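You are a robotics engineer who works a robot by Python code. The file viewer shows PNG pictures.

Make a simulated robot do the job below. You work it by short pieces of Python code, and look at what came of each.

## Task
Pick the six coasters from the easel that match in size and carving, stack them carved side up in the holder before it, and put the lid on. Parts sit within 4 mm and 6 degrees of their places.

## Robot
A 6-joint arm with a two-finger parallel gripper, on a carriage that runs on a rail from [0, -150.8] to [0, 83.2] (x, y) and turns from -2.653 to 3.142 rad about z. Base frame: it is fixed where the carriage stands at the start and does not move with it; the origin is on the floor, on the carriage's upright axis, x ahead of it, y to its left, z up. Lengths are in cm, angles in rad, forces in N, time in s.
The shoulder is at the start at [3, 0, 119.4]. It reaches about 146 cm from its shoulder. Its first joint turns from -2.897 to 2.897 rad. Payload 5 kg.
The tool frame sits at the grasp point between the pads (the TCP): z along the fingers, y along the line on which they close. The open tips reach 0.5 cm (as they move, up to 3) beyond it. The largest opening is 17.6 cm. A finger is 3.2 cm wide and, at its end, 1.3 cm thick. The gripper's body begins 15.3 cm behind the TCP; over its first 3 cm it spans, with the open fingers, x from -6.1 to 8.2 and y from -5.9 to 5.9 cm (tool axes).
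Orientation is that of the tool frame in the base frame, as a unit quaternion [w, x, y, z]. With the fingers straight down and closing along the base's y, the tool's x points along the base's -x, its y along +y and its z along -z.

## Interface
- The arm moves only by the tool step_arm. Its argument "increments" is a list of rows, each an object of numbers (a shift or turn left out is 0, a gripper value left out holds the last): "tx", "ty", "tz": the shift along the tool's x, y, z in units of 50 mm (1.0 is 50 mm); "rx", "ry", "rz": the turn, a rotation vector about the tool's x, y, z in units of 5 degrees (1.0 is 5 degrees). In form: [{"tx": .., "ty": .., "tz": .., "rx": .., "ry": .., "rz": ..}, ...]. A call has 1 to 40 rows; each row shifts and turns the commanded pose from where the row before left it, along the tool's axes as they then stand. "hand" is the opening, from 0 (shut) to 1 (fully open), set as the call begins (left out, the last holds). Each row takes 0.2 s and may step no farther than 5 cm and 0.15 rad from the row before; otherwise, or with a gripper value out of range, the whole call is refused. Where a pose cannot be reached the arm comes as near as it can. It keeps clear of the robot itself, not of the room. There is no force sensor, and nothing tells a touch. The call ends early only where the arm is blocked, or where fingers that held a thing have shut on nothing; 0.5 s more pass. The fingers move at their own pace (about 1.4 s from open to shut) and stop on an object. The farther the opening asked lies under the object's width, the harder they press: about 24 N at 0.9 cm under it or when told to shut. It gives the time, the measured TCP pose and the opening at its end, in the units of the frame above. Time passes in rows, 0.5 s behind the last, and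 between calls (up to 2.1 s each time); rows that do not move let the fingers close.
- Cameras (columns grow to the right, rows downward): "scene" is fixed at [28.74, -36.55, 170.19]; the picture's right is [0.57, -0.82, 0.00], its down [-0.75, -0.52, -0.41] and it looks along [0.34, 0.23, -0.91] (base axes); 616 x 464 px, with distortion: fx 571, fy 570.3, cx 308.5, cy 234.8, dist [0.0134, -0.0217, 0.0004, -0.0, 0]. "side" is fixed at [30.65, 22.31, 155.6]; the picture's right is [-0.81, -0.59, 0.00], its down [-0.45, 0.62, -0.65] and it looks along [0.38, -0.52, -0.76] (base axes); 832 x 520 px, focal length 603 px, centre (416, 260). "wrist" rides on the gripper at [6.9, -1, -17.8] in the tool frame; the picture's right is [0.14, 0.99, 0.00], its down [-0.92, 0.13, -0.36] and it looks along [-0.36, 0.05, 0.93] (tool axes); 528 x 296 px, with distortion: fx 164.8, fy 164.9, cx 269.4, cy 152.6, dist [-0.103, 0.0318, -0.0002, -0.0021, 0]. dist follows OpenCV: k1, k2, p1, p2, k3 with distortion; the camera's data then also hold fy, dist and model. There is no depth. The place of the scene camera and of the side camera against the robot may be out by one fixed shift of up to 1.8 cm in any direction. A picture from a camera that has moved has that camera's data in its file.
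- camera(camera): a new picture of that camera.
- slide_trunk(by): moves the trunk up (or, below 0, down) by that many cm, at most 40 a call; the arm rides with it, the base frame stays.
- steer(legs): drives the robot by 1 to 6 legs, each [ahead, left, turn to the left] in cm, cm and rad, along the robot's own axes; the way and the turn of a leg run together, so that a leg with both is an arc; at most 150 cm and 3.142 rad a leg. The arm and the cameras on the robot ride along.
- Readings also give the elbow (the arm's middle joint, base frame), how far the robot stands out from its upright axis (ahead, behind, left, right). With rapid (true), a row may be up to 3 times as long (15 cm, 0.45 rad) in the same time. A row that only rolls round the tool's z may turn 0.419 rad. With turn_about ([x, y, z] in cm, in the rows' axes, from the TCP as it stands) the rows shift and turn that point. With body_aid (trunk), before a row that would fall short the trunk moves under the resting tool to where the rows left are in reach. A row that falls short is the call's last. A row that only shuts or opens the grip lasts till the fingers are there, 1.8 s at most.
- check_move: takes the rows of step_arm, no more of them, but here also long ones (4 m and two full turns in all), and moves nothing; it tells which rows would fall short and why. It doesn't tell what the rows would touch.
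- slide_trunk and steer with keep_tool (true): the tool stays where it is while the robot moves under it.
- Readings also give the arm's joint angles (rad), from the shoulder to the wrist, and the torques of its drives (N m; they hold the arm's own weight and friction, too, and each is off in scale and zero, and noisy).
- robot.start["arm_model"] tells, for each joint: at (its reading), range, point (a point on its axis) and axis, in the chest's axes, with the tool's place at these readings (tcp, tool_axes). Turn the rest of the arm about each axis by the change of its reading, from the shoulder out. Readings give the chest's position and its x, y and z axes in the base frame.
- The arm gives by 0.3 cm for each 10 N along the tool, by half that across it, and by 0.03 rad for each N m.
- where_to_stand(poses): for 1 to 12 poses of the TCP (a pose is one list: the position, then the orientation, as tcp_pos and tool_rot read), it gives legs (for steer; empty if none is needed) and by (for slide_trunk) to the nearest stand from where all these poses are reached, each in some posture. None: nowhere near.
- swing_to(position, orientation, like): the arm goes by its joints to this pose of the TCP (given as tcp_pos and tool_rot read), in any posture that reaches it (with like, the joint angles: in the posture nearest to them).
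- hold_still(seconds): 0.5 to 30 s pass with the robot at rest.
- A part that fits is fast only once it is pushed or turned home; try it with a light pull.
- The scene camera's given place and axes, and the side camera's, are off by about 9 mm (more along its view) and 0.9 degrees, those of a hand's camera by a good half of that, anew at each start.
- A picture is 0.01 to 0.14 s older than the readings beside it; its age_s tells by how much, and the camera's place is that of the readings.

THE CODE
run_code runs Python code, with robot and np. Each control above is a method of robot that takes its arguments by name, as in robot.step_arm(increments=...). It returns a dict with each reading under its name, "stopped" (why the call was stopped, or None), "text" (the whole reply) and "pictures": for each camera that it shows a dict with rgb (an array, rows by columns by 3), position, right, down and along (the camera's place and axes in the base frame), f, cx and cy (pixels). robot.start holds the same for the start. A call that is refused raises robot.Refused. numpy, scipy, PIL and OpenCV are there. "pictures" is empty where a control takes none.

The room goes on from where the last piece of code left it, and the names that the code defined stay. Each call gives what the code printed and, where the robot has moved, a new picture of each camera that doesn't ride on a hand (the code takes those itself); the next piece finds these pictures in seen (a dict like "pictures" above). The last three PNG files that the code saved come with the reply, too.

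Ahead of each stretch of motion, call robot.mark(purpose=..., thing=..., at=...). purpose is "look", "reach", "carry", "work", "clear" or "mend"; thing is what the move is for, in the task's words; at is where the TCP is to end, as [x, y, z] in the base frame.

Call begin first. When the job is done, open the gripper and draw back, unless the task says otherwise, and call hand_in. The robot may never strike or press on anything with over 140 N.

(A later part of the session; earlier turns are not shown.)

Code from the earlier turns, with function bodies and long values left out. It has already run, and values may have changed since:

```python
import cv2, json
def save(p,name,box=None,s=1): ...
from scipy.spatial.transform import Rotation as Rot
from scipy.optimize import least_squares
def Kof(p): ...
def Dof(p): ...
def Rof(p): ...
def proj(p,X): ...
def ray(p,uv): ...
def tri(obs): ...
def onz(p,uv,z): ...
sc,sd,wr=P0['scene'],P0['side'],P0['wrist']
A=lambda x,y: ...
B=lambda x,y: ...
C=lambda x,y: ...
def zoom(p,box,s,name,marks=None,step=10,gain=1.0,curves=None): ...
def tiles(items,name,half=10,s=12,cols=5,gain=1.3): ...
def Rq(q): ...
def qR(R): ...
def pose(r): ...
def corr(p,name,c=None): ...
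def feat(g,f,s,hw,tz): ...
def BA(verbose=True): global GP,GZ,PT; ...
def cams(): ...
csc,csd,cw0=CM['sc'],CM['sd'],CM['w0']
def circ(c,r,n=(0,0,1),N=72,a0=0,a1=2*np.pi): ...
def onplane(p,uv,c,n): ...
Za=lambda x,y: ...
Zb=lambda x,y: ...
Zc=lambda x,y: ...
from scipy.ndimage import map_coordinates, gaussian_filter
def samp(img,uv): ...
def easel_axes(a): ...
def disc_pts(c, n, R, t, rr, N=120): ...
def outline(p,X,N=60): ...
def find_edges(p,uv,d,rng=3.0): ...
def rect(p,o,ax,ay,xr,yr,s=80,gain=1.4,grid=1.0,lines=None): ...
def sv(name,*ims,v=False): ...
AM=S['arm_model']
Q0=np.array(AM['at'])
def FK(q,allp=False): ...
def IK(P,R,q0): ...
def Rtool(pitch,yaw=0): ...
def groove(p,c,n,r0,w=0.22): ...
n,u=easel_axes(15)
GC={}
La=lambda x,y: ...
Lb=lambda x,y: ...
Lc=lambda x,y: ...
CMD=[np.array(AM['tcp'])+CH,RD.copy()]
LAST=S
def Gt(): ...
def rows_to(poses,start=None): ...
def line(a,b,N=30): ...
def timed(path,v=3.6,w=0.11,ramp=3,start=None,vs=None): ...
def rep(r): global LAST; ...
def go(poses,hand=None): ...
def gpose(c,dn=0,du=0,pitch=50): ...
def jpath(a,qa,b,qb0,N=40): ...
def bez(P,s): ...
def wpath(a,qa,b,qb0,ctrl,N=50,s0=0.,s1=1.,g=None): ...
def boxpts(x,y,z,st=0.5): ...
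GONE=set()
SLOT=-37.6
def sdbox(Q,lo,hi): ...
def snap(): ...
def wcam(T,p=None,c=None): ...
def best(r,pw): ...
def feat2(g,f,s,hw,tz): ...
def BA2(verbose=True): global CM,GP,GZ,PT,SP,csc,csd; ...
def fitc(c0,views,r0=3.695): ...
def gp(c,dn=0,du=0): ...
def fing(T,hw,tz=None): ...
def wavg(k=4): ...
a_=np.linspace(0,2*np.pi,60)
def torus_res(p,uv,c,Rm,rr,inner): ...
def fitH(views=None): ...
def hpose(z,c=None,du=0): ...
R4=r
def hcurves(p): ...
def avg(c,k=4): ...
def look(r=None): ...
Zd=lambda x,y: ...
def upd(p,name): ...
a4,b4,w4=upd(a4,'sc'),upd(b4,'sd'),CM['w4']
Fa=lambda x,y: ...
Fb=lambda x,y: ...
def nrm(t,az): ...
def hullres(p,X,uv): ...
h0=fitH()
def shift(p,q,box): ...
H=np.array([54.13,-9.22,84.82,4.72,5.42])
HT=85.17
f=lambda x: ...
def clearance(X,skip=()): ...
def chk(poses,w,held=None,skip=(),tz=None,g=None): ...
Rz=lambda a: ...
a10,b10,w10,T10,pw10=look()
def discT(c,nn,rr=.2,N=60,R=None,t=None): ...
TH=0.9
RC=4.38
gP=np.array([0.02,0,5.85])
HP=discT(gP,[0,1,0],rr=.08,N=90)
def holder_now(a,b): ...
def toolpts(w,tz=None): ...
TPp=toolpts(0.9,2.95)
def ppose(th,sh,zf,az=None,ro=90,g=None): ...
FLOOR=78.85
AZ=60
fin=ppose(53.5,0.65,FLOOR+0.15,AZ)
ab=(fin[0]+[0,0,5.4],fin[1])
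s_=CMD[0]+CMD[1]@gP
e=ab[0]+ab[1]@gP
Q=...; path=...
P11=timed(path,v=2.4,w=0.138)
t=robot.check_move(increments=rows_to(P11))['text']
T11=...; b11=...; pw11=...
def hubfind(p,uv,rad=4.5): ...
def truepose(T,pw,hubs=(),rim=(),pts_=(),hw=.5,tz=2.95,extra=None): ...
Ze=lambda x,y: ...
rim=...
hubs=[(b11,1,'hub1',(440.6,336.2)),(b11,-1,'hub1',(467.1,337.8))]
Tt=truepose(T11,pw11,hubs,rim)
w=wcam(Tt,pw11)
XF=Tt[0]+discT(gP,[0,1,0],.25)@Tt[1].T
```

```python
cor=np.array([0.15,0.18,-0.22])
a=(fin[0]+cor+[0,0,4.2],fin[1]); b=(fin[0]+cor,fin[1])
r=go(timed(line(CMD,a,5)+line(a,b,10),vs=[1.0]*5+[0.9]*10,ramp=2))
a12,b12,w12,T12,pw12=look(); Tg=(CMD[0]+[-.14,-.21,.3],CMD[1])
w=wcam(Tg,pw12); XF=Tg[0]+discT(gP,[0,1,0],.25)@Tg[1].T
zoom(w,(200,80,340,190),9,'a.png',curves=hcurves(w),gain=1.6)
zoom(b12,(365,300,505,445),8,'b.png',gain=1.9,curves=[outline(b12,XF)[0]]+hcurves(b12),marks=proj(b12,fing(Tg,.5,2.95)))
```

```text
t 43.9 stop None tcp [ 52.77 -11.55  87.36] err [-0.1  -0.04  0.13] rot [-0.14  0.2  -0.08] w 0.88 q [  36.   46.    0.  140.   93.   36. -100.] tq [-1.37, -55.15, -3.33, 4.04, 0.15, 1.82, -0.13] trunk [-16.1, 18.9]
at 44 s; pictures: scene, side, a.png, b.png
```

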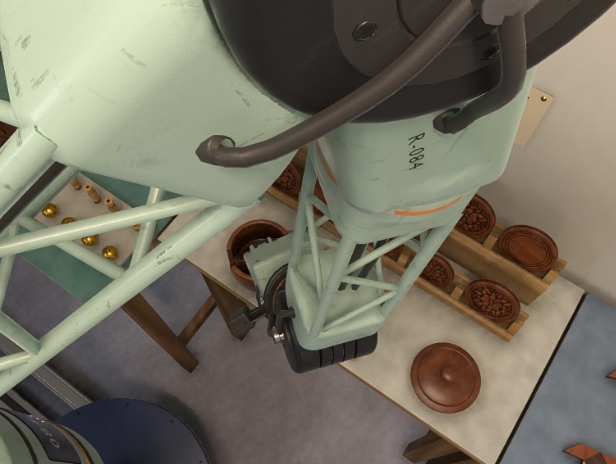

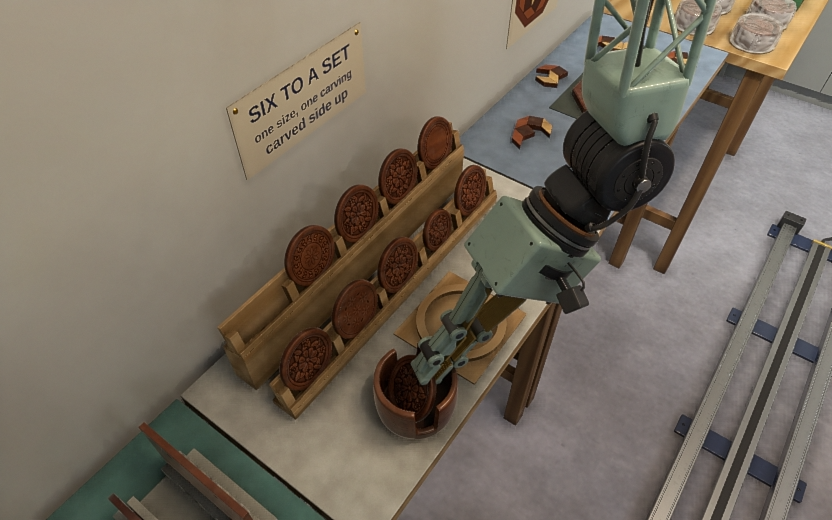

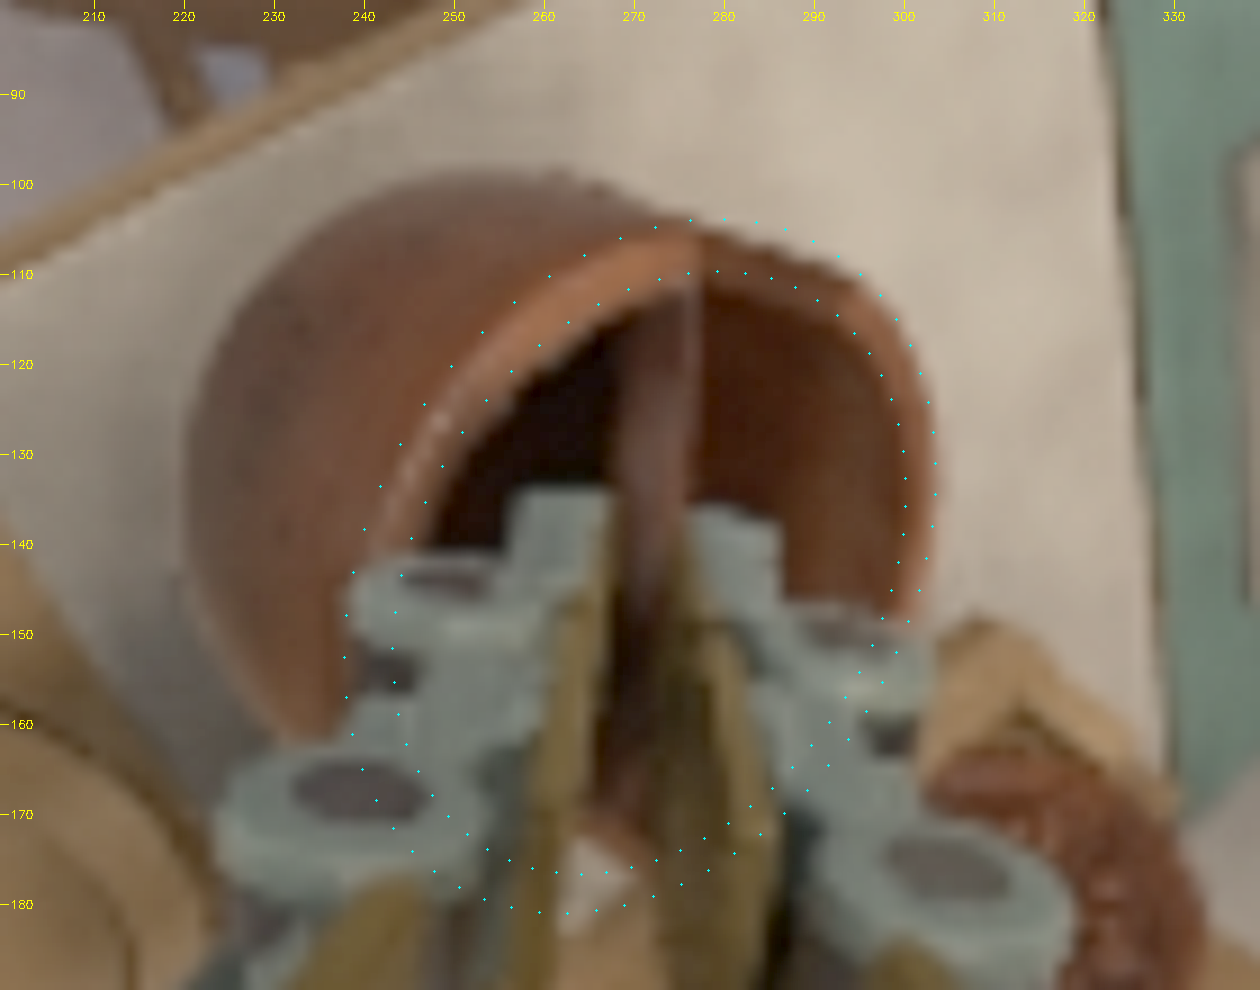

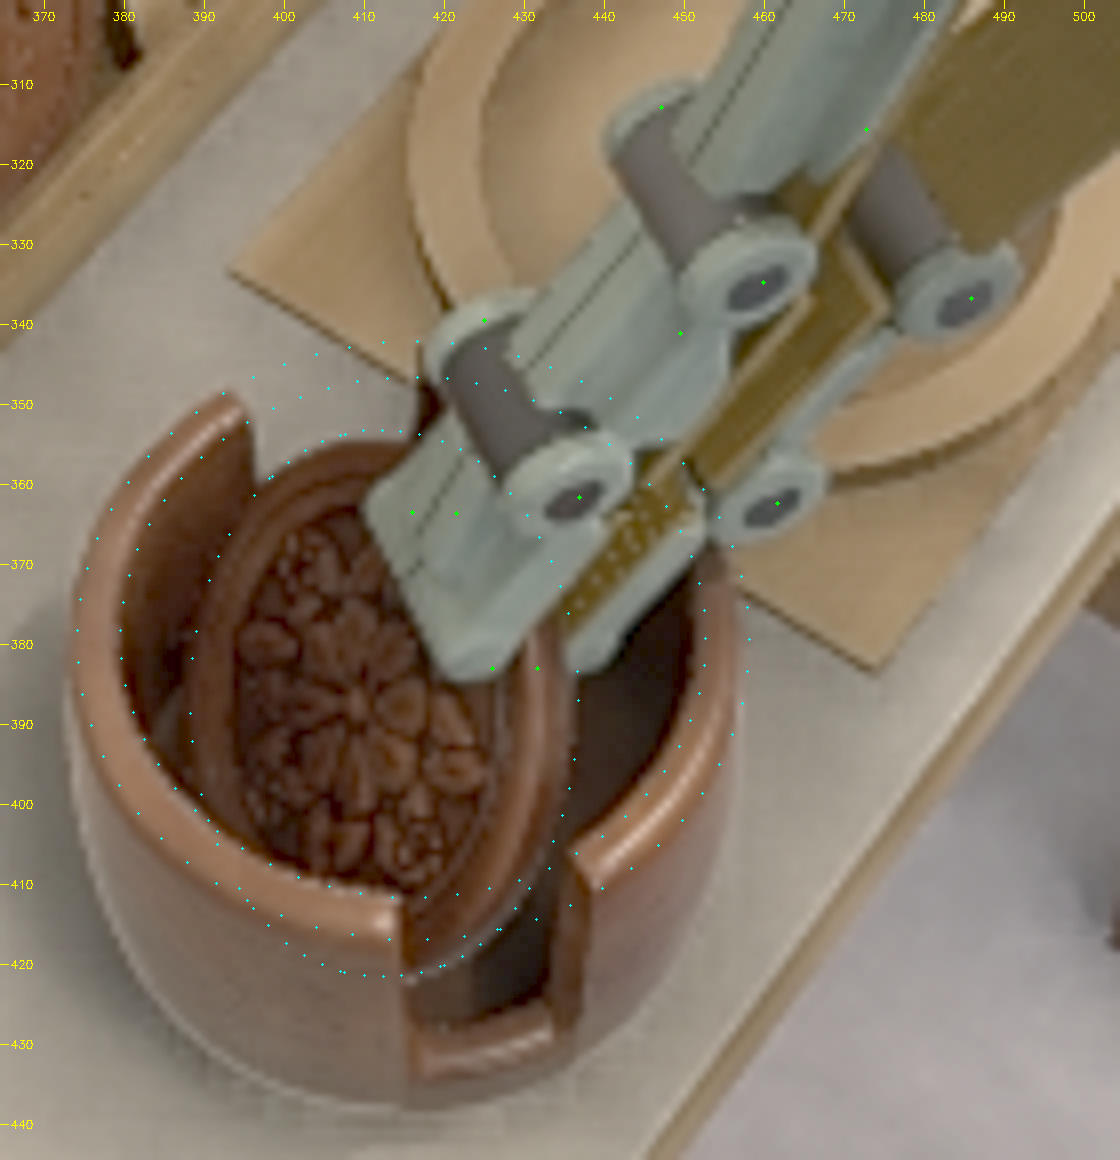

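```python
here=(CMD[0].copy(),CMD[1].copy()); R=here[1]
outp=(here[0]-R[:,2]*4.5+R[:,1]*0.1,R)
robot.mark(purpose='clear',thing='first coaster in the holder',at=list(map(float,outp[0])))
r=go([here]+timed(line(here,outp,10),v=1.1,ramp=2),hand=1.35)
a13,b13,w13,T13,pw13=look()
zoom(w13,(200,80,340,190),9,'a.png',gain=1.8)
XF=disc_pts(np.array([H[0]+.15,H[1]+.08,FLOOR+TH/2]),np.array([0,0,1.]),RC,TH,.25)
sv('b.png',zoom(b13,(365,320,475,445),8,None,gain=1.9,curves=[outline(b13,XF)[0]]),zoom(a13,(215,200,305,305),8,None,gain=1.7))
```

```text
t 46.0 stop None tcp [ 51.47 -13.84  90.94] err [-0.1  -0.08  0.03] rot [-0.24  0.23 -0.09] w 1.38 q [ 39.  42.   0. 140.  84.  36. -93.] tq [-2.41, -51.36, -2.93, 2.26, 0.2, 1.92, -0.37] trunk [-16.1, 18.9]
at 46 s; pictures: scene, side, a.png, b.png
```

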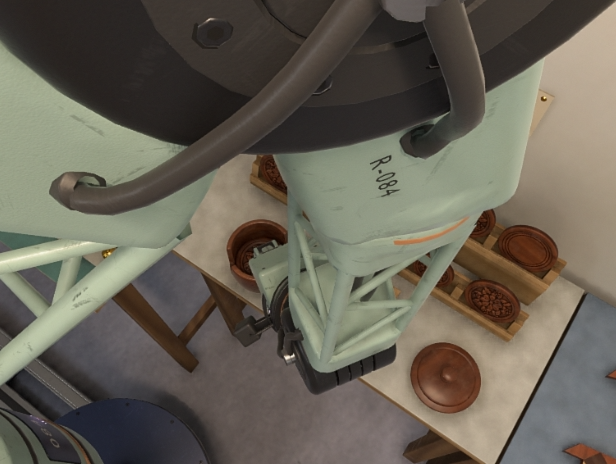

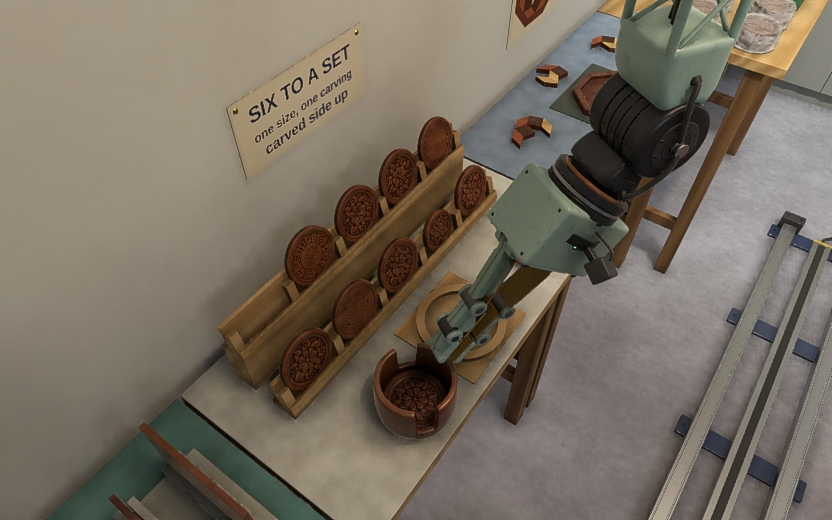

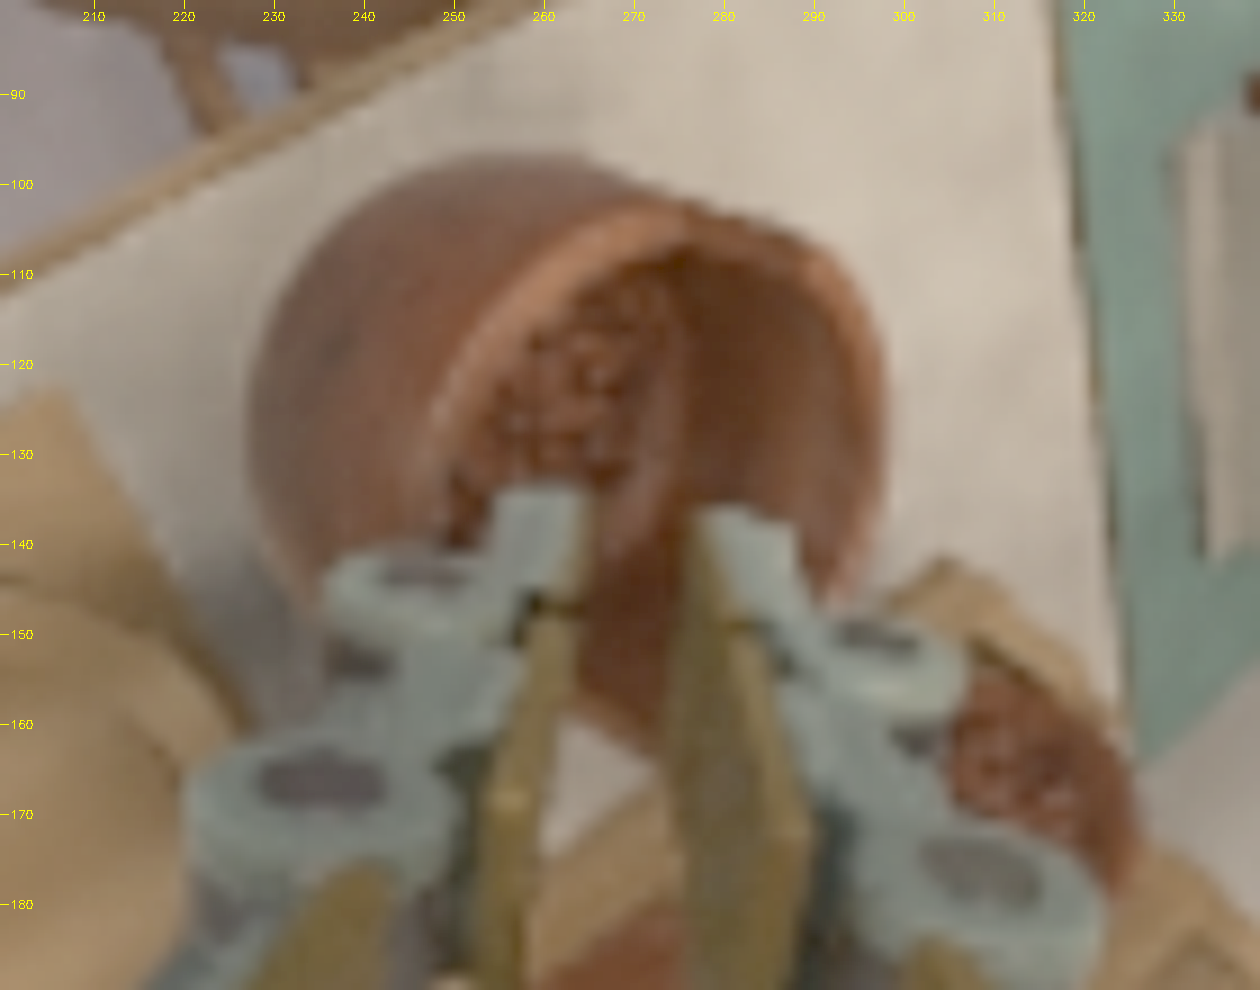

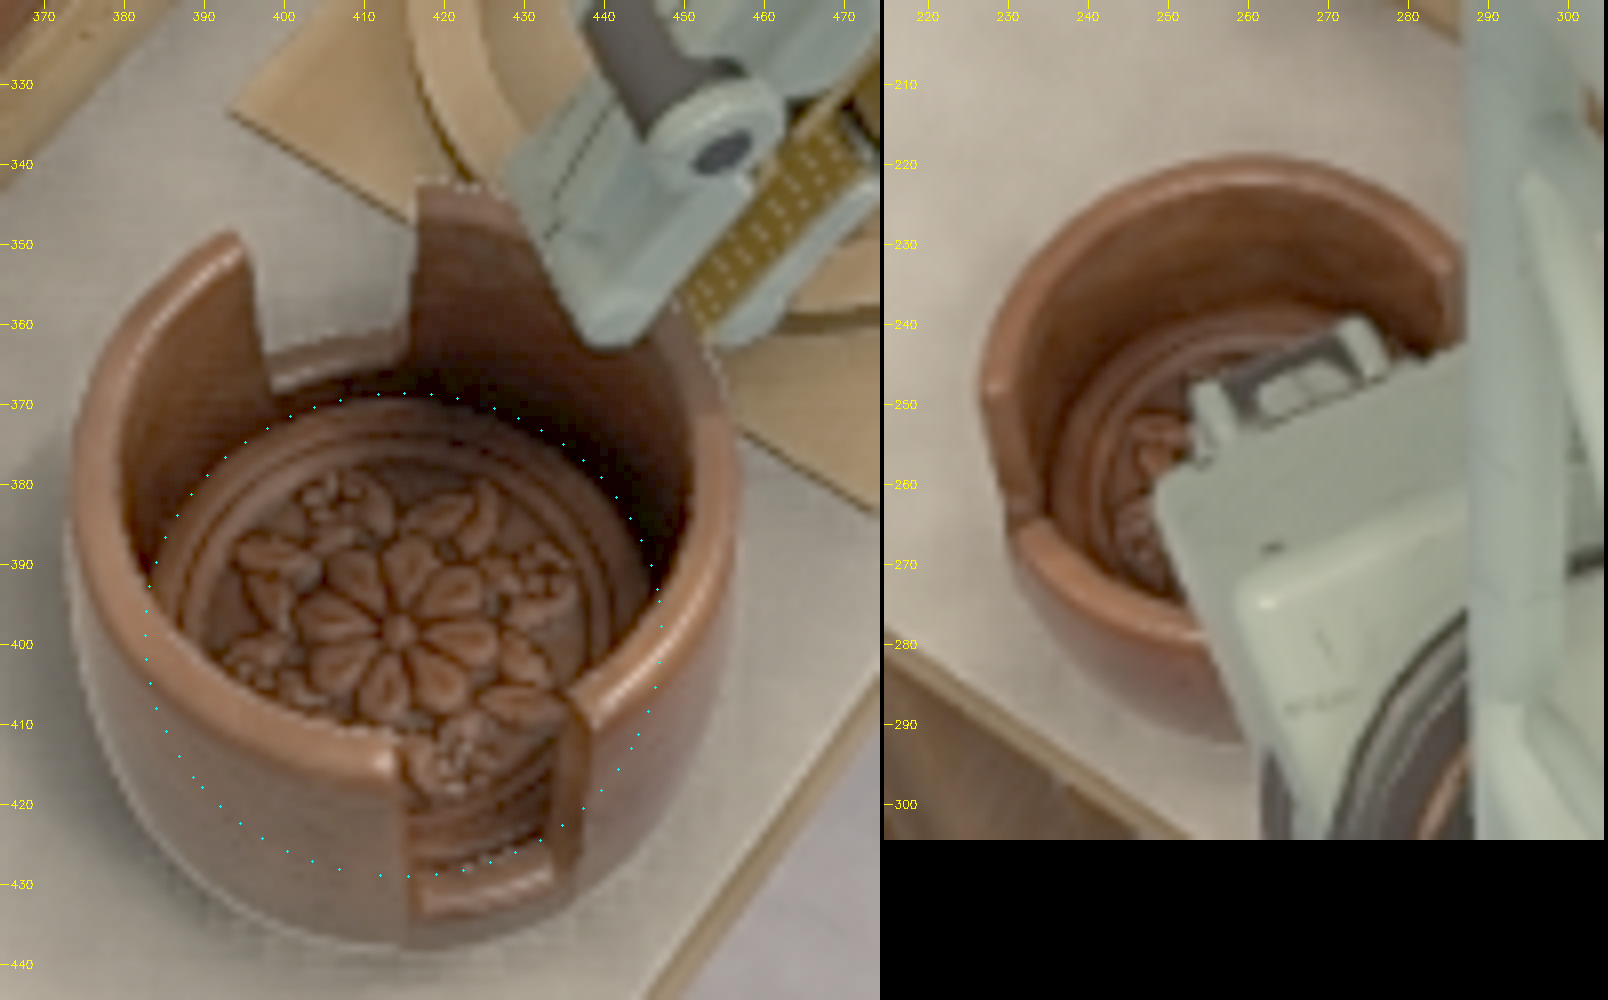

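```python
def jaxes(q):
    R=np.eye(3);A=[]
    for i in range(7):
        a=np.array(AM['axis'][i]);A.append(R@a)
        if a.any(): R=R@Rot.from_rotvec(a/np.linalg.norm(a)*(q[i]-Q0[i])).as_matrix()
    return A
def wristpts(q,hl=6.7,rad=5.2):
    P,R,Ps=FK(q,True);A=jaxes(q);c=Ps[5]
    L=[discT(c,A[5],.3,24,rad,2*hl)]
    e=np.cross(A[4],A[5]);L.append(np.array([c-A[4]*d+A[5]*a+e*b for d in(7,14,30,42) for a in(-5,5) for b in(-5,5)]))
    return np.vstack(L)
q4=IK(*SP['w4'],R4['joint angles'])[0]; q13=IK(*T13,LAST['joint angles'])[0]
sv('a.png',zoom(b4,(160,0,400,260),3,None,gain=1.6,curves=[proj(b4,wristpts(q4))],step=20),zoom(b13,(540,0,760,260),3,None,gain=1.6,curves=[proj(b13,wristpts(q13))],step=20))
TZP=2.95; OV=1.6; gT=np.array([0,0,TZP])
PK={'B1':(98,.35),'B3':(97,.4),'B5':(95,.5),'T3':(86,.9),'T4':(85,.9)}
def pinchpose(k,fw=None,up=0):
    p,f=PK[k]; f=f if fw is None else fw; R=Rtool(p,0)@Rz(-90)
    tip=GC[k]+n*(TH/2-f)+u*(RC-OV)
    return (tip-R@gT-R[:,2]*up,R)
print(pinchpose('B1')[1].round(2))
TPo=toolpts(3.4,TZP)
for k in PK:
    for up in(0,5):
        P,R=pinchpose(k,up=up);q,e=IK(P,R,[.3,.6,0,2,0,.6,-1.9]);print(k,up,np.degrees(q).round(),clearance(P+TPo@R.T),'hand-wall',(82.8-(P+TPo@R.T)[:,0].max()).round(1),'wrist-wall',(82.8-wristpts(q)[:,0].max()).round(1))
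```

```text
[[-0.   -0.99 -0.14]
 [-1.    0.    0.  ]
 [ 0.    0.14 -0.99]]
B1 0 [  3.  43.   0. 113.  -1.  32. -92.] (0.64, 'B1') hand-wall 1.9 wrist-wall 3.7
B1 5 [  3.  40.   0. 112.  -1.  37. -92.] (1.15, 'wall') hand-wall 1.3 wrist-wall 3.0
B3 0 [  19.   45.    0.  109.   -4.   33. -105.] (0.64, 'B3') hand-wall 2.6 wrist-wall 3.1
B3 5 [  19.   41.    0.  107.   -4.   38. -106.] (1.94, 'wall') hand-wall 2.0 wrist-wall 2.5
B5 0 [  33.   48.    0.   98.   -4.   38. -119.] (0.4, 'B5') hand-wall 4.3 wrist-wall 3.6
B5 5 [  33.   45.    0.   97.   -4.   42. -120.] (2.82, 'T5') hand-wall 3.8 wrist-wall 3.1
T3 0 [  19.   40.    0.  108.    3.   29. -111.] (-0.07, 'T3') hand-wall 2.5 wrist-wall 2.6
T3 5 [  19.   36.    0.  107.    2.   33. -111.] (2.77, 'wall') hand-wall 2.9 wrist-wall 3.0
T4 0 [  26.   42.    0.  103.    4.   31. -120.] (-0.05, 'T4') hand-wall 2.8 wrist-wall 2.7
T4 5 [  26.   38.    0.  103.    4.   35. -119.] (3.18, 'wall') hand-wall 3.3 wrist-wall 3.2
at 46 s; pictures: a.png
```

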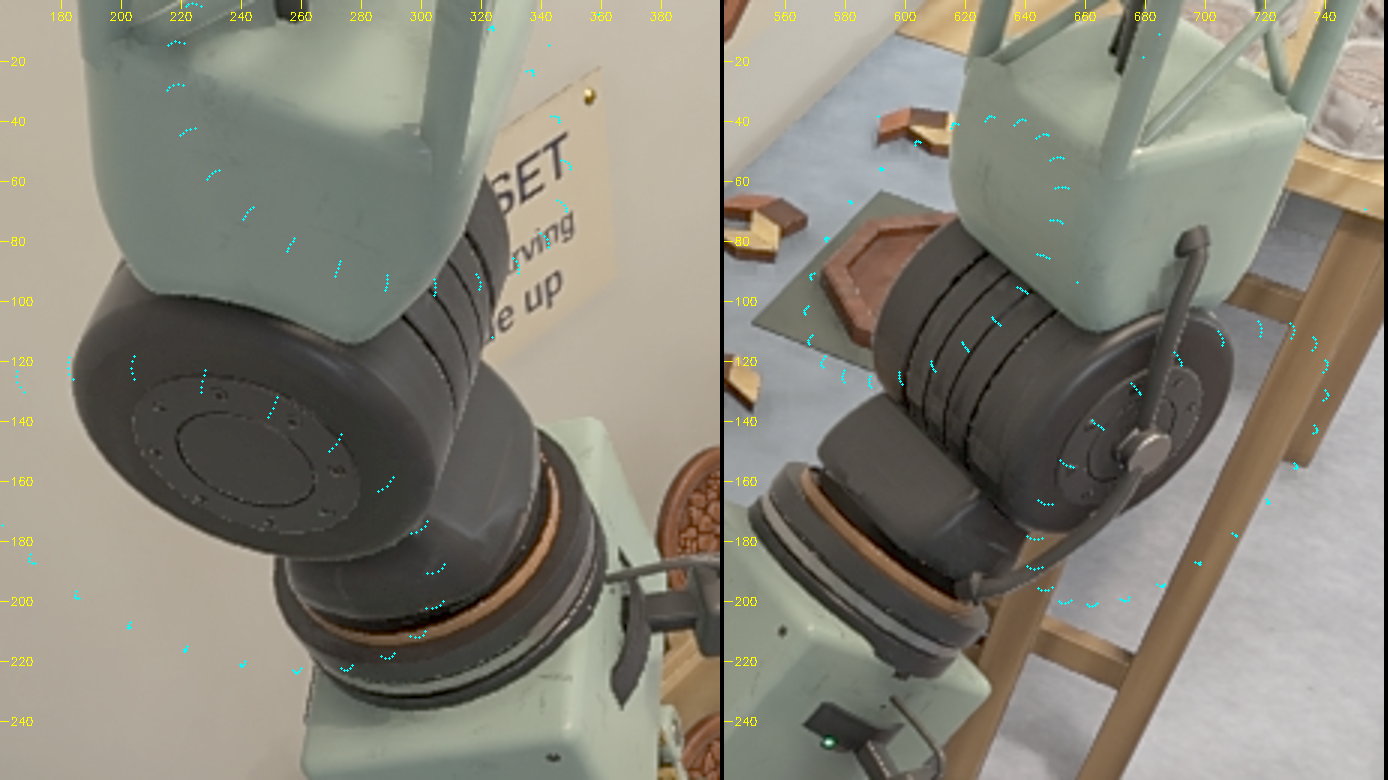

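```python
_tp=toolpts
def toolpts(w,tz=None):
    X=_tp(w,tz); return np.vstack([X[X[:,2]>-26],boxpts((-4.7,4.7),(-4.7,4.7),(-30,-24),3)])
PK={'B1':(101,.25,3.0),'B3':(100,.3,3.0),'B5':(98,.4,3.2),'T3':(88,.8,4.2),'T4':(88,.8,4.2)}
def pinchpose(k):
    p,f,_=PK[k]; R=Rtool(p,0)@Rz(-90); tip=GC[k]+n*(TH/2-f)+u*(RC-OV); return (tip-R@gT,R)
def plan_reach(k,c1=(0,0,5),c2=(-1.5,0,6)):
    g=pinchpose(k); f=PK[k][1]; pre=(g[0]+[f*.8+.35,0,2.8],g[1]); mid=(g[0]+[f*.6+.15,0,1.2],g[1])
    s_=CMD[0]+CMD[1]@gT; e=pre[0]+pre[1]@gT
    path,Q=wpath(CMD,LAST['joint angles'],pre,[.3,.6,0,2,0,.6,-1.9],[s_+c1,e+c2],s1=.9,g=gT)
    ps=timed(path+line(pre,mid,4)+line(mid,g,4),w=.12,vs=list(np.interp(np.arange(len(path)),[0,38,49],[3.2,3.2,1.6]))+[1.3]*8)
    TP=toolpts(PK[k][2],TZP); cl=[clearance(P+TP@R.T) for P,R in ps]
    ww=min(82.8-wristpts(q,4.7,4.6)[:,0].max() for q in Q)
    t=robot.check_move(increments=rows_to(ps))['text']
    print(len(ps),cl,'wrist-wall',round(ww,1),'min|j6|',np.degrees(np.abs(Q[:,5]).min()).round(),t)
    return ps,('every row' in t and min(c[0] for c in cl)>0.3 and min(c[0] for c in cl[:-5])>0.8 and ww>1.2)
def do_reach(k,name,**kw):
    ps,ok=plan_reach(k,**kw)
    if ok:
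        robot.mark(purpose='reach',thing=name,at=list(map(float,ps[-1][0]))); go(ps,hand=PK[k][2])
    return ok
def around(p,X,hx,hy):
    c=proj(p,X)[0].round().astype(int); return (int(c[0]-hx),int(c[1]-hy),int(c[0]+hx),int(c[1]+hy))
def show(X,curvesX=None,hw=None,gain=1.6):
    global a_,b_,w_,T_,pw_
    a_,b_,w_,T_,pw_=look(); cx=None if curvesX is None else (curvesX(T_) if callable(curvesX) else curvesX)
    cv=lambda p:None if cx is None else [outline(p,cx)[0]]
    mk=lambda p:None if hw is None else proj(p,fing(T_,hw,TZP))
    sv('a.png',zoom(w_,(205,90,335,200),6,None,curves=cv(w_),gain=gain),zoom(b_,around(b_,X,55,55),6,None,gain=gain,curves=cv(b_),marks=mk(b_)),zoom(a_,around(a_,X,45,55),6,None,gain=gain-.1,curves=cv(a_),marks=mk(a_)))
if do_reach('B1','second matching coaster (bottom row, leftmost)'):
    show(GC['B1']+u*3,discT(GC['B1']+n*TH/2,n),1.55)
```

```text
24 [(2.0, 'holder'), (2.47, 'holder'), (3.09, 'holder'), (3.71, 'holder'), (4.31, 'holder'), (4.88, 'holder'), (5.38, 'holder'), (5.74, 'holder'), (6.12, 'holder'), (6.29, 'holder'), (6.6, 'holder'), (7.11, 'holder'), (6.47, 'B1'), (5.62, 'B1'), (4.9, 'B1'), (4.33, 'B1'), (3.88, 'B1'), (3.48, 'B1'), (3.0, 'B1'), (2.07, 'B1'), (0.97, 'B1'), (0.67, 'B1'), (0.63, 'B1'), (0.62, 'B1')] wrist-wall 1.9 min|j6| 36.0 every row is in reach
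t 51.2 stop None tcp [69.16 -3.55 89.33] err [-0.08 -0.13 -0.07] rot [ 0.15  0.03 -0.18] w 3.02 q [  3.  44.   0. 111.  -1.  36. -92.] tq [-1.72, -63.49, -2.09, -8.66, 0.08, 0.82, -0.29] trunk [-16.1, 18.9]
at 51 s; pictures: scene, side, a.png
```

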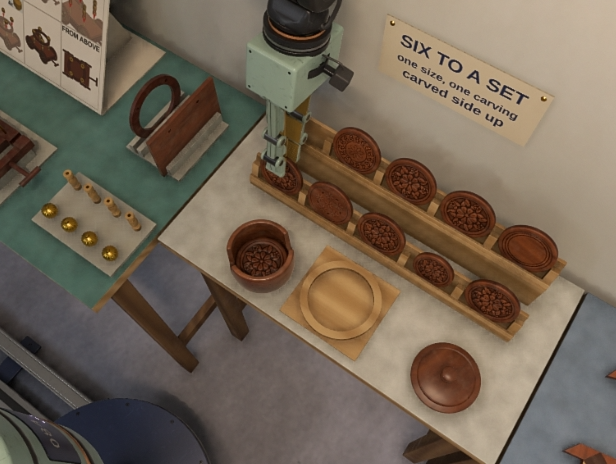

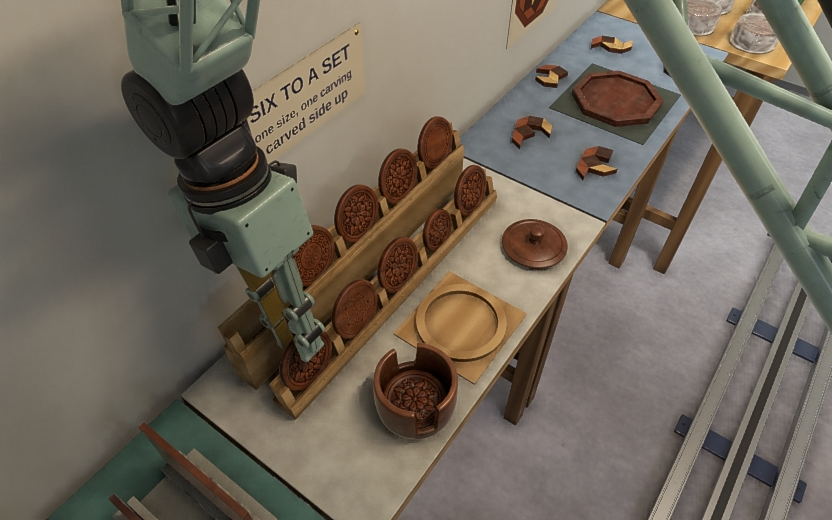

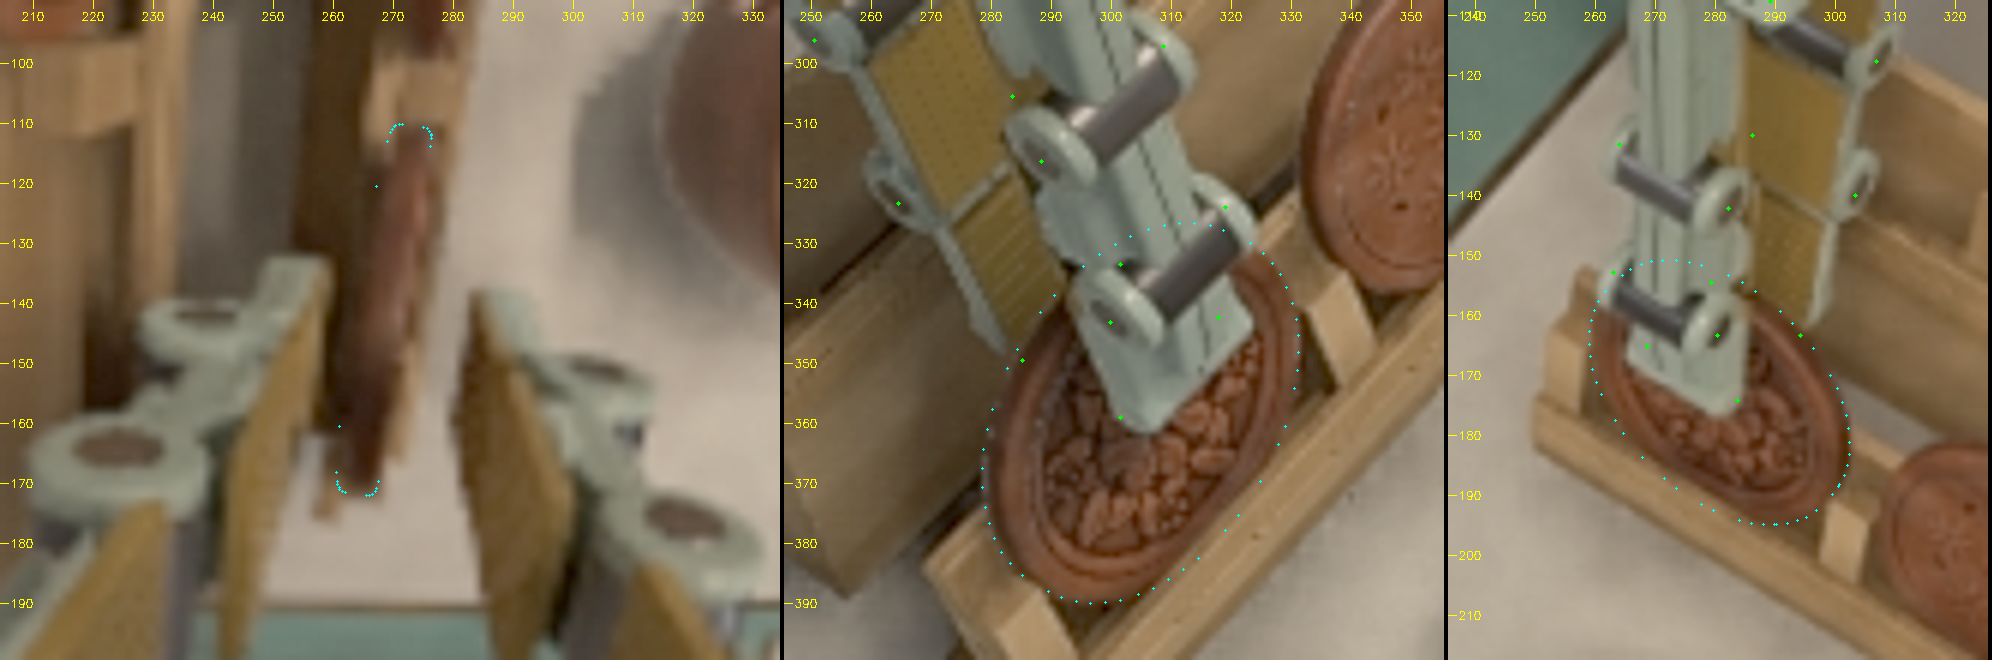

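```python
def hmask(p):
    Hh,Ww=p['rgb'].shape[:2]; m=np.zeros((Hh,Ww),np.uint8)
    X=np.vstack([circ(h0[:3],5.85),circ([h0[0],h0[1],80],5.75)]); cv2.fillConvexPoly(m,cv2.convexHull(proj(p,X).round().astype(np.int32)),1)
    cv2.fillConvexPoly(m,cv2.convexHull(proj(p,circ(h0[:3],4.75)).round().astype(np.int32)),0)
    for az in(SLOT,SLOT+180):
        X=np.array([[h0[0]+r_*np.cos(np.radians(az+d)),h0[1]+r_*np.sin(np.radians(az+d)),z] for r_ in(4.6,5.9) for d in(-25,0,25) for z in(79.5,85.3)])
        cv2.fillConvexPoly(m,cv2.convexHull(proj(p,X).round().astype(np.int32)),0)
    return m
MS={'sc':hmask(csc),'sd':hmask(csd)}; MS['sd'][:378,425:]=0
def mshift(p,q,m):
    ys,xs=np.nonzero(m); A_=gaussian_filter(p['rgb'].astype(float),(.7,.7,0))[ys,xs]; Bq=gaussian_filter(q['rgb'].astype(float),(.7,.7,0))
    ch=lambda c:np.c_[np.log(c[:,0]/c[:,2])*2,np.log(c[:,1])*.6]
    X=np.c_[np.ones(len(xs)),xs-xs.mean(),ys-ys.mean()]; Pm=np.linalg.pinv(X)
    def f(s):
        d=ch(samp(Bq,np.c_[xs+s[0],ys+s[1]])+1)-ch(A_+1); return (d-X@(Pm@d)).ravel()
    return least_squares(f,[0.01,0.01],loss='soft_l1',f_scale=.05,diff_step=None).x
def holder_now(a,b):
    return tri([(csc,proj(csc,h0[:3])[0]+mshift(sc,a,MS['sc'])),(csd,proj(csd,h0[:3])[0]+mshift(sd,b,MS['sd']))])[0]
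def stacktop(views,z0,r0=3.695):
    bestv=None
    for dx in(-.15,0,.15):
      for dy in(-.15,0,.15):
        for dz in(-.2,0,.2):
            c=np.array([H[0]+dx,H[1]+dy,z0+dz]); s=sum((samp(p['rgb'],proj(p,circ(c,r0)))[:,0]*2-samp(p['rgb'],proj(p,circ(c,r0+.2)))[:,0]-samp(p['rgb'],proj(p,circ(c,r0-.2)))[:,0]).clip(-25,25).mean() for p in views)
            if bestv is None or s<bestv[0]: bestv=(s,c)
    x=np.r_[bestv[1],0,0]; N_=lambda x:np.array([x[3],x[4],1])/np.linalg.norm([x[3],x[4],1])
    for itn in range(3):
        Eg=[groove(p,x[:3],N_(x),r0) for p in views]
        Eg=[e[np.linalg.norm(onz(p,e,H[2])[:,:2]-H[:2],axis=1)<4.5] if len(e) else e for p,e in zip(views,Eg)]
        f=lambda x:np.concatenate([np.linalg.norm(onplane(p,e,x[:3],N_(x))-x[:3],axis=1)-r0 for p,e in zip(views,Eg) if len(e)])
        o=least_squares(f,x,loss='soft_l1',f_scale=.04);x=o.x
    print('top coaster: off',(x[:2]-H[:2]).round(2),'z',x[2].round(2),'tilt',np.degrees(x[3:]).round(1),[len(e) for e in Eg],np.std(o.fun).round(3));return x
print(holder_now(a10,b10).round(2))
hn=holder_now(a_,b_);print(hn.round(2));H[:2]=hn[:2]
x=stacktop([a_,b_],FLOOR+TH)
sv('a.png',zoom(b_,(365,335,465,445),8,None,gain=1.8,curves=hcurves(b_)+[proj(b_,circ(x[:3],3.695))]),zoom(a_,(215,205,305,305),8,None,gain=1.7,curves=hcurves(a_)+[proj(a_,circ(x[:3],3.695))]))
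TPp=toolpts(0.9,TZP); gP=np.array([0,0,TZP+RC-OV]); HP=discT(gP,[0,1,0],rr=.08,N=90); AZ=78
for i in range(1,6):
    print(i,[(th,clearance(ppose(th,.5*np.sin(np.radians(th)),FLOOR+i*TH+.05,AZ)[0]+TPp@ppose(th,0,0,AZ)[1].T)[0]) for th in range(52-6*i,60-6*i,2)])
```

```text
[54.1  -9.23 84.83]
[54.27 -9.18 84.81]
top coaster: off [0.08 0.11] z 79.58 tilt [ 2.7 -1.9] [16, 23] 0.029
1 [(46, -0.08), (48, 0.19), (50, 0.46), (52, 0.72)]
2 [(40, -0.11), (42, 0.17), (44, 0.45), (46, 0.72)]
3 [(34, -0.12), (36, 0.16), (38, 0.45), (40, 0.73)]
4 [(28, -0.16), (30, 0.14), (32, 0.44), (34, 0.73)]
5 [(22, -0.2), (24, 0.12), (26, 0.43), (28, 0.73)]
at 51 s; pictures: a.png
```

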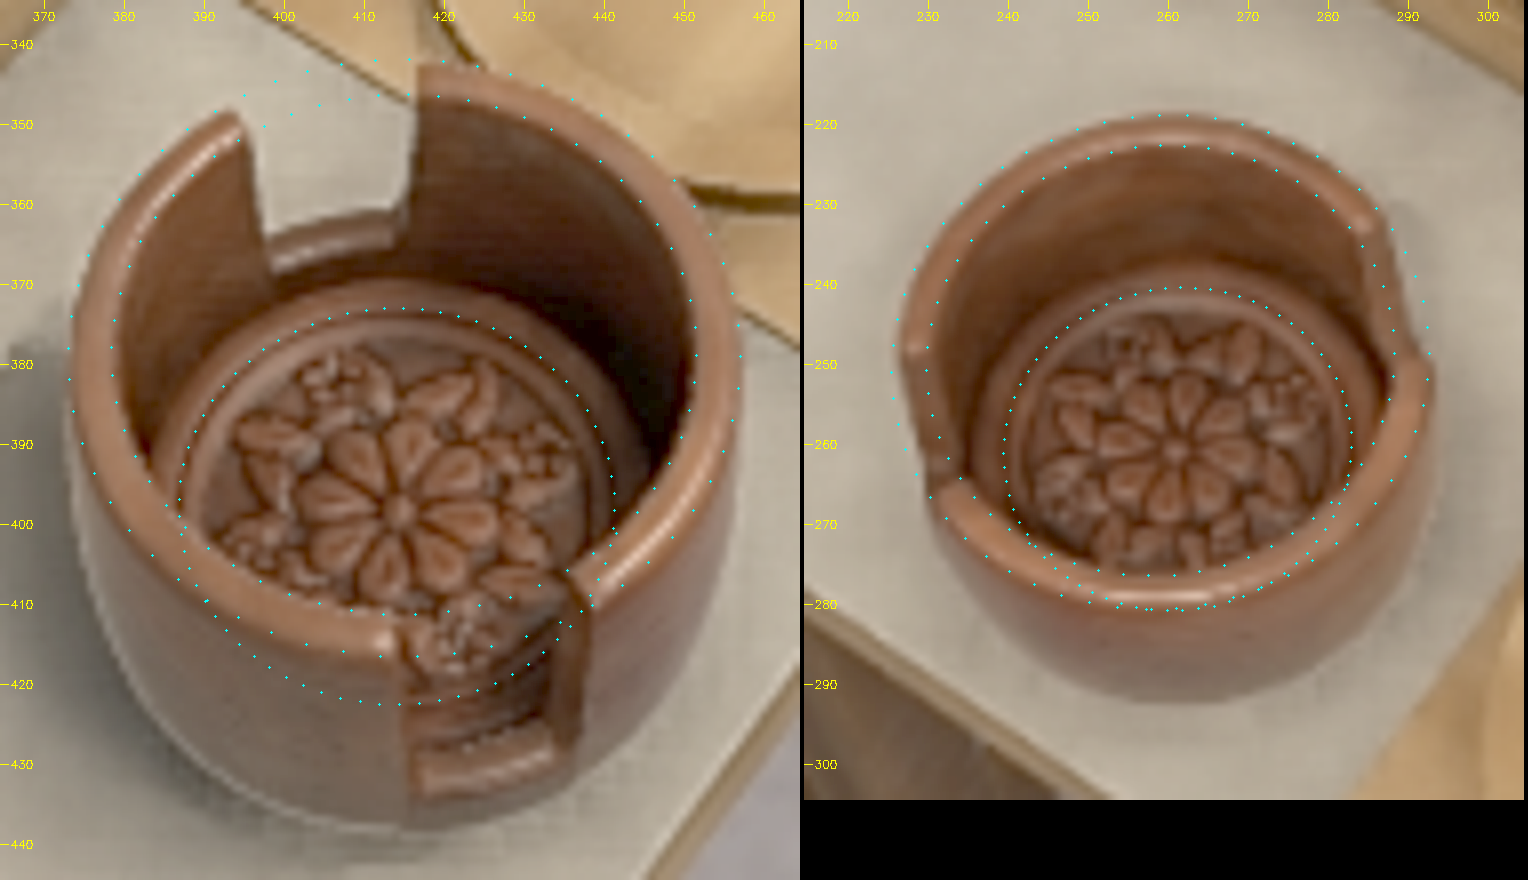

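```python
print(tri([(csc,(261.1,260.8)),(csd,(414.5,398.4))]))
FLOOR=78.75; THS=[53.5,50,44,38,32,26]; COR=np.array([0.08,0.08,-0.15])
def finpose(i,g=None):
    P,R=ppose(THS[i],.45*np.sin(np.radians(THS[i])),FLOOR+i*TH+.1,AZ,g=g); return (P,R)
def plan_carry(k,i,lift,c1,c2,s0=.12,hov=None):
    GONE.add(k); R=CMD[1].copy(); p0=CMD[0].copy()
    a=(p0+lift[0],R); b=(p0+lift[1],R)
    fin=finpose(i); cz=(fin[0]+fin[1]@gP)[2]; ab=(fin[0]+COR+[0,0,hov or (HT+2.6-cz)],fin[1])
    s_=b[0]+R@gP; e=ab[0]+ab[1]@gP
    path,Q=wpath(b,LAST['joint angles'],ab,np.radians([37,48,0,134,85,41,-90]),[s_+c1]+[e+c for c in c2],s0=s0,s1=.9,g=gP,N=60)
    ps=timed(line(CMD,a,4)+line(a,b,6)+path,w=.125,vs=[1.3]*4+[2]*6+list(np.interp(np.arange(len(path)),[0,10,48,59],[2,3,3,1.8])))
    cl=[clearance(P+TPp@R_.T) for P,R_ in ps]; ch=[clearance(P+HP@R_.T) for P,R_ in ps]
    ww=min(82.8-wristpts(q,4.7,4.6)[:,0].max() for q in Q)
    t=robot.check_move(increments=rows_to(ps))['text']
    print(len(ps),'wrist-wall',round(ww,1),'min j6',np.degrees(np.abs(Q[:,5]).min()).round(),'max j4',np.degrees(Q[:,3].max()).round(),t)
    for (P,R_),c1_,c2_ in zip(ps,cl,ch): print((P+R_@gP).round(1),c1_,c2_)
    free=[c[0] for (P,R_),c in zip(ps,ch) if np.linalg.norm(P-p0)>6.5]
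    return ps,('every row' in t and min(c[0] for c in cl)>1.0 and min(free[:-3])>0.5 and ww>1.2)
def do_carry(ps,i,name):
    r=go([(CMD[0].copy(),CMD[1].copy())],hand=0)
    if not 0.6<r['width']<1.6: return False
    robot.mark(purpose='carry',thing=name,at=list(map(float,finpose(i)[0]))); r=go(ps); return not r['stopped']
ps,ok=plan_carry('B1',1,[u*1.1,np.array([0.1,0,4.2])],np.array([-1,0,4]),[np.array([2,0,5]),np.array([0,0,4])])
if ok:
    do_carry(ps,1,'second matching coaster, carved side up, into the holder')
    show(np.r_[H[:2],86],lambda T:T[0]+discT(gP,[0,1,0],.25)@T[1].T,.5)
```

```text
(array([54.29218891, -9.04065903, 79.35747103]), [array([-0.1,  0.2]), array([-0.2, -0.2])])
22 wrist-wall 2.5 min j6 40.0 max j4 132.0 every row is in reach
[68.2 -3.4 84.1] (2.3, 'lipT') (-0.15, 'boardB')
[68.4 -3.4 84.7] (2.5, 'lipT') (-0.15, 'boardB')
[68.3 -3.4 86.4] (2.8, 'wall') (0.34, 'boardB')
[68.1 -3.4 88.3] (3.07, 'wall') (1.02, 'boardB')
[66.8 -3.9 89.8] (4.24, 'wall') (2.78, 'boardB')
[65.9 -4.3 90.3] (4.57, 'wall') (3.84, 'boardB')
[64.8 -4.7 90.8] (5.17, 'wall') (4.32, 'holder')
[63.7 -5.2 91.1] (6.02, 'wall') (3.42, 'holder')
[62.5 -5.7 91.3] (6.98, 'wall') (2.79, 'holder')
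[61.4 -6.2 91.5] (7.68, 'wall') (2.41, 'holder')
[60.3 -6.6 91.6] (8.34, 'holder') (2.22, 'holder')
[59.3 -7.1 91.6] (8.11, 'holder') (2.21, 'holder')
[58.4 -7.4 91.6] (7.97, 'holder') (2.23, 'holder')
[57.5 -7.8 91.4] (7.9, 'holder') (2.27, 'holder')
[56.8 -8.1 91.2] (7.71, 'holder') (2.27, 'holder')
[56.1 -8.3 91. ] (7.45, 'holder') (2.22, 'holder')
[55.5 -8.5 90.6] (7.05, 'holder') (2.11, 'holder')
[55.1 -8.6 90.2] (6.53, 'holder') (1.94, 'holder')
[54.8 -8.7 89.6] (5.93, 'holder') (1.71, 'holder')
[54.6 -8.7 89.1] (5.31, 'holder') (1.42, 'holder')
[54.4 -8.8 88. ] (4.29, 'holder') (0.88, 'holder')
[54.4 -8.8 87.6] (3.91, 'holder') (0.7, 'holder')
t 51.9 stop None tcp [69.14 -3.54 89.34] err [-0.1  -0.12 -0.06] rot [ 0.15  0.03 -0.18] w 0.91 q [  3.  44.   0. 111.  -1.  36. -92.] tq [-1.08, -64.58, -1.3, -7.7, 0.18, 0.6, -0.48] trunk [-16.1, 18.9]
t 56.6 stop None tcp [ 53.54 -12.45  91.9 ] err [-0.11 -0.08 -0.11] rot [-0.14  0.01  0.27] w 0.91 q [ 36.  43.   0. 131.  60.  43. -82.] tq [-0.33, -56.15, -1.25, -1.69, 0.08, 2.4, -0.15] trunk [-16.1, 18.9]
at 57 s; pictures: scene, side, a.png
```

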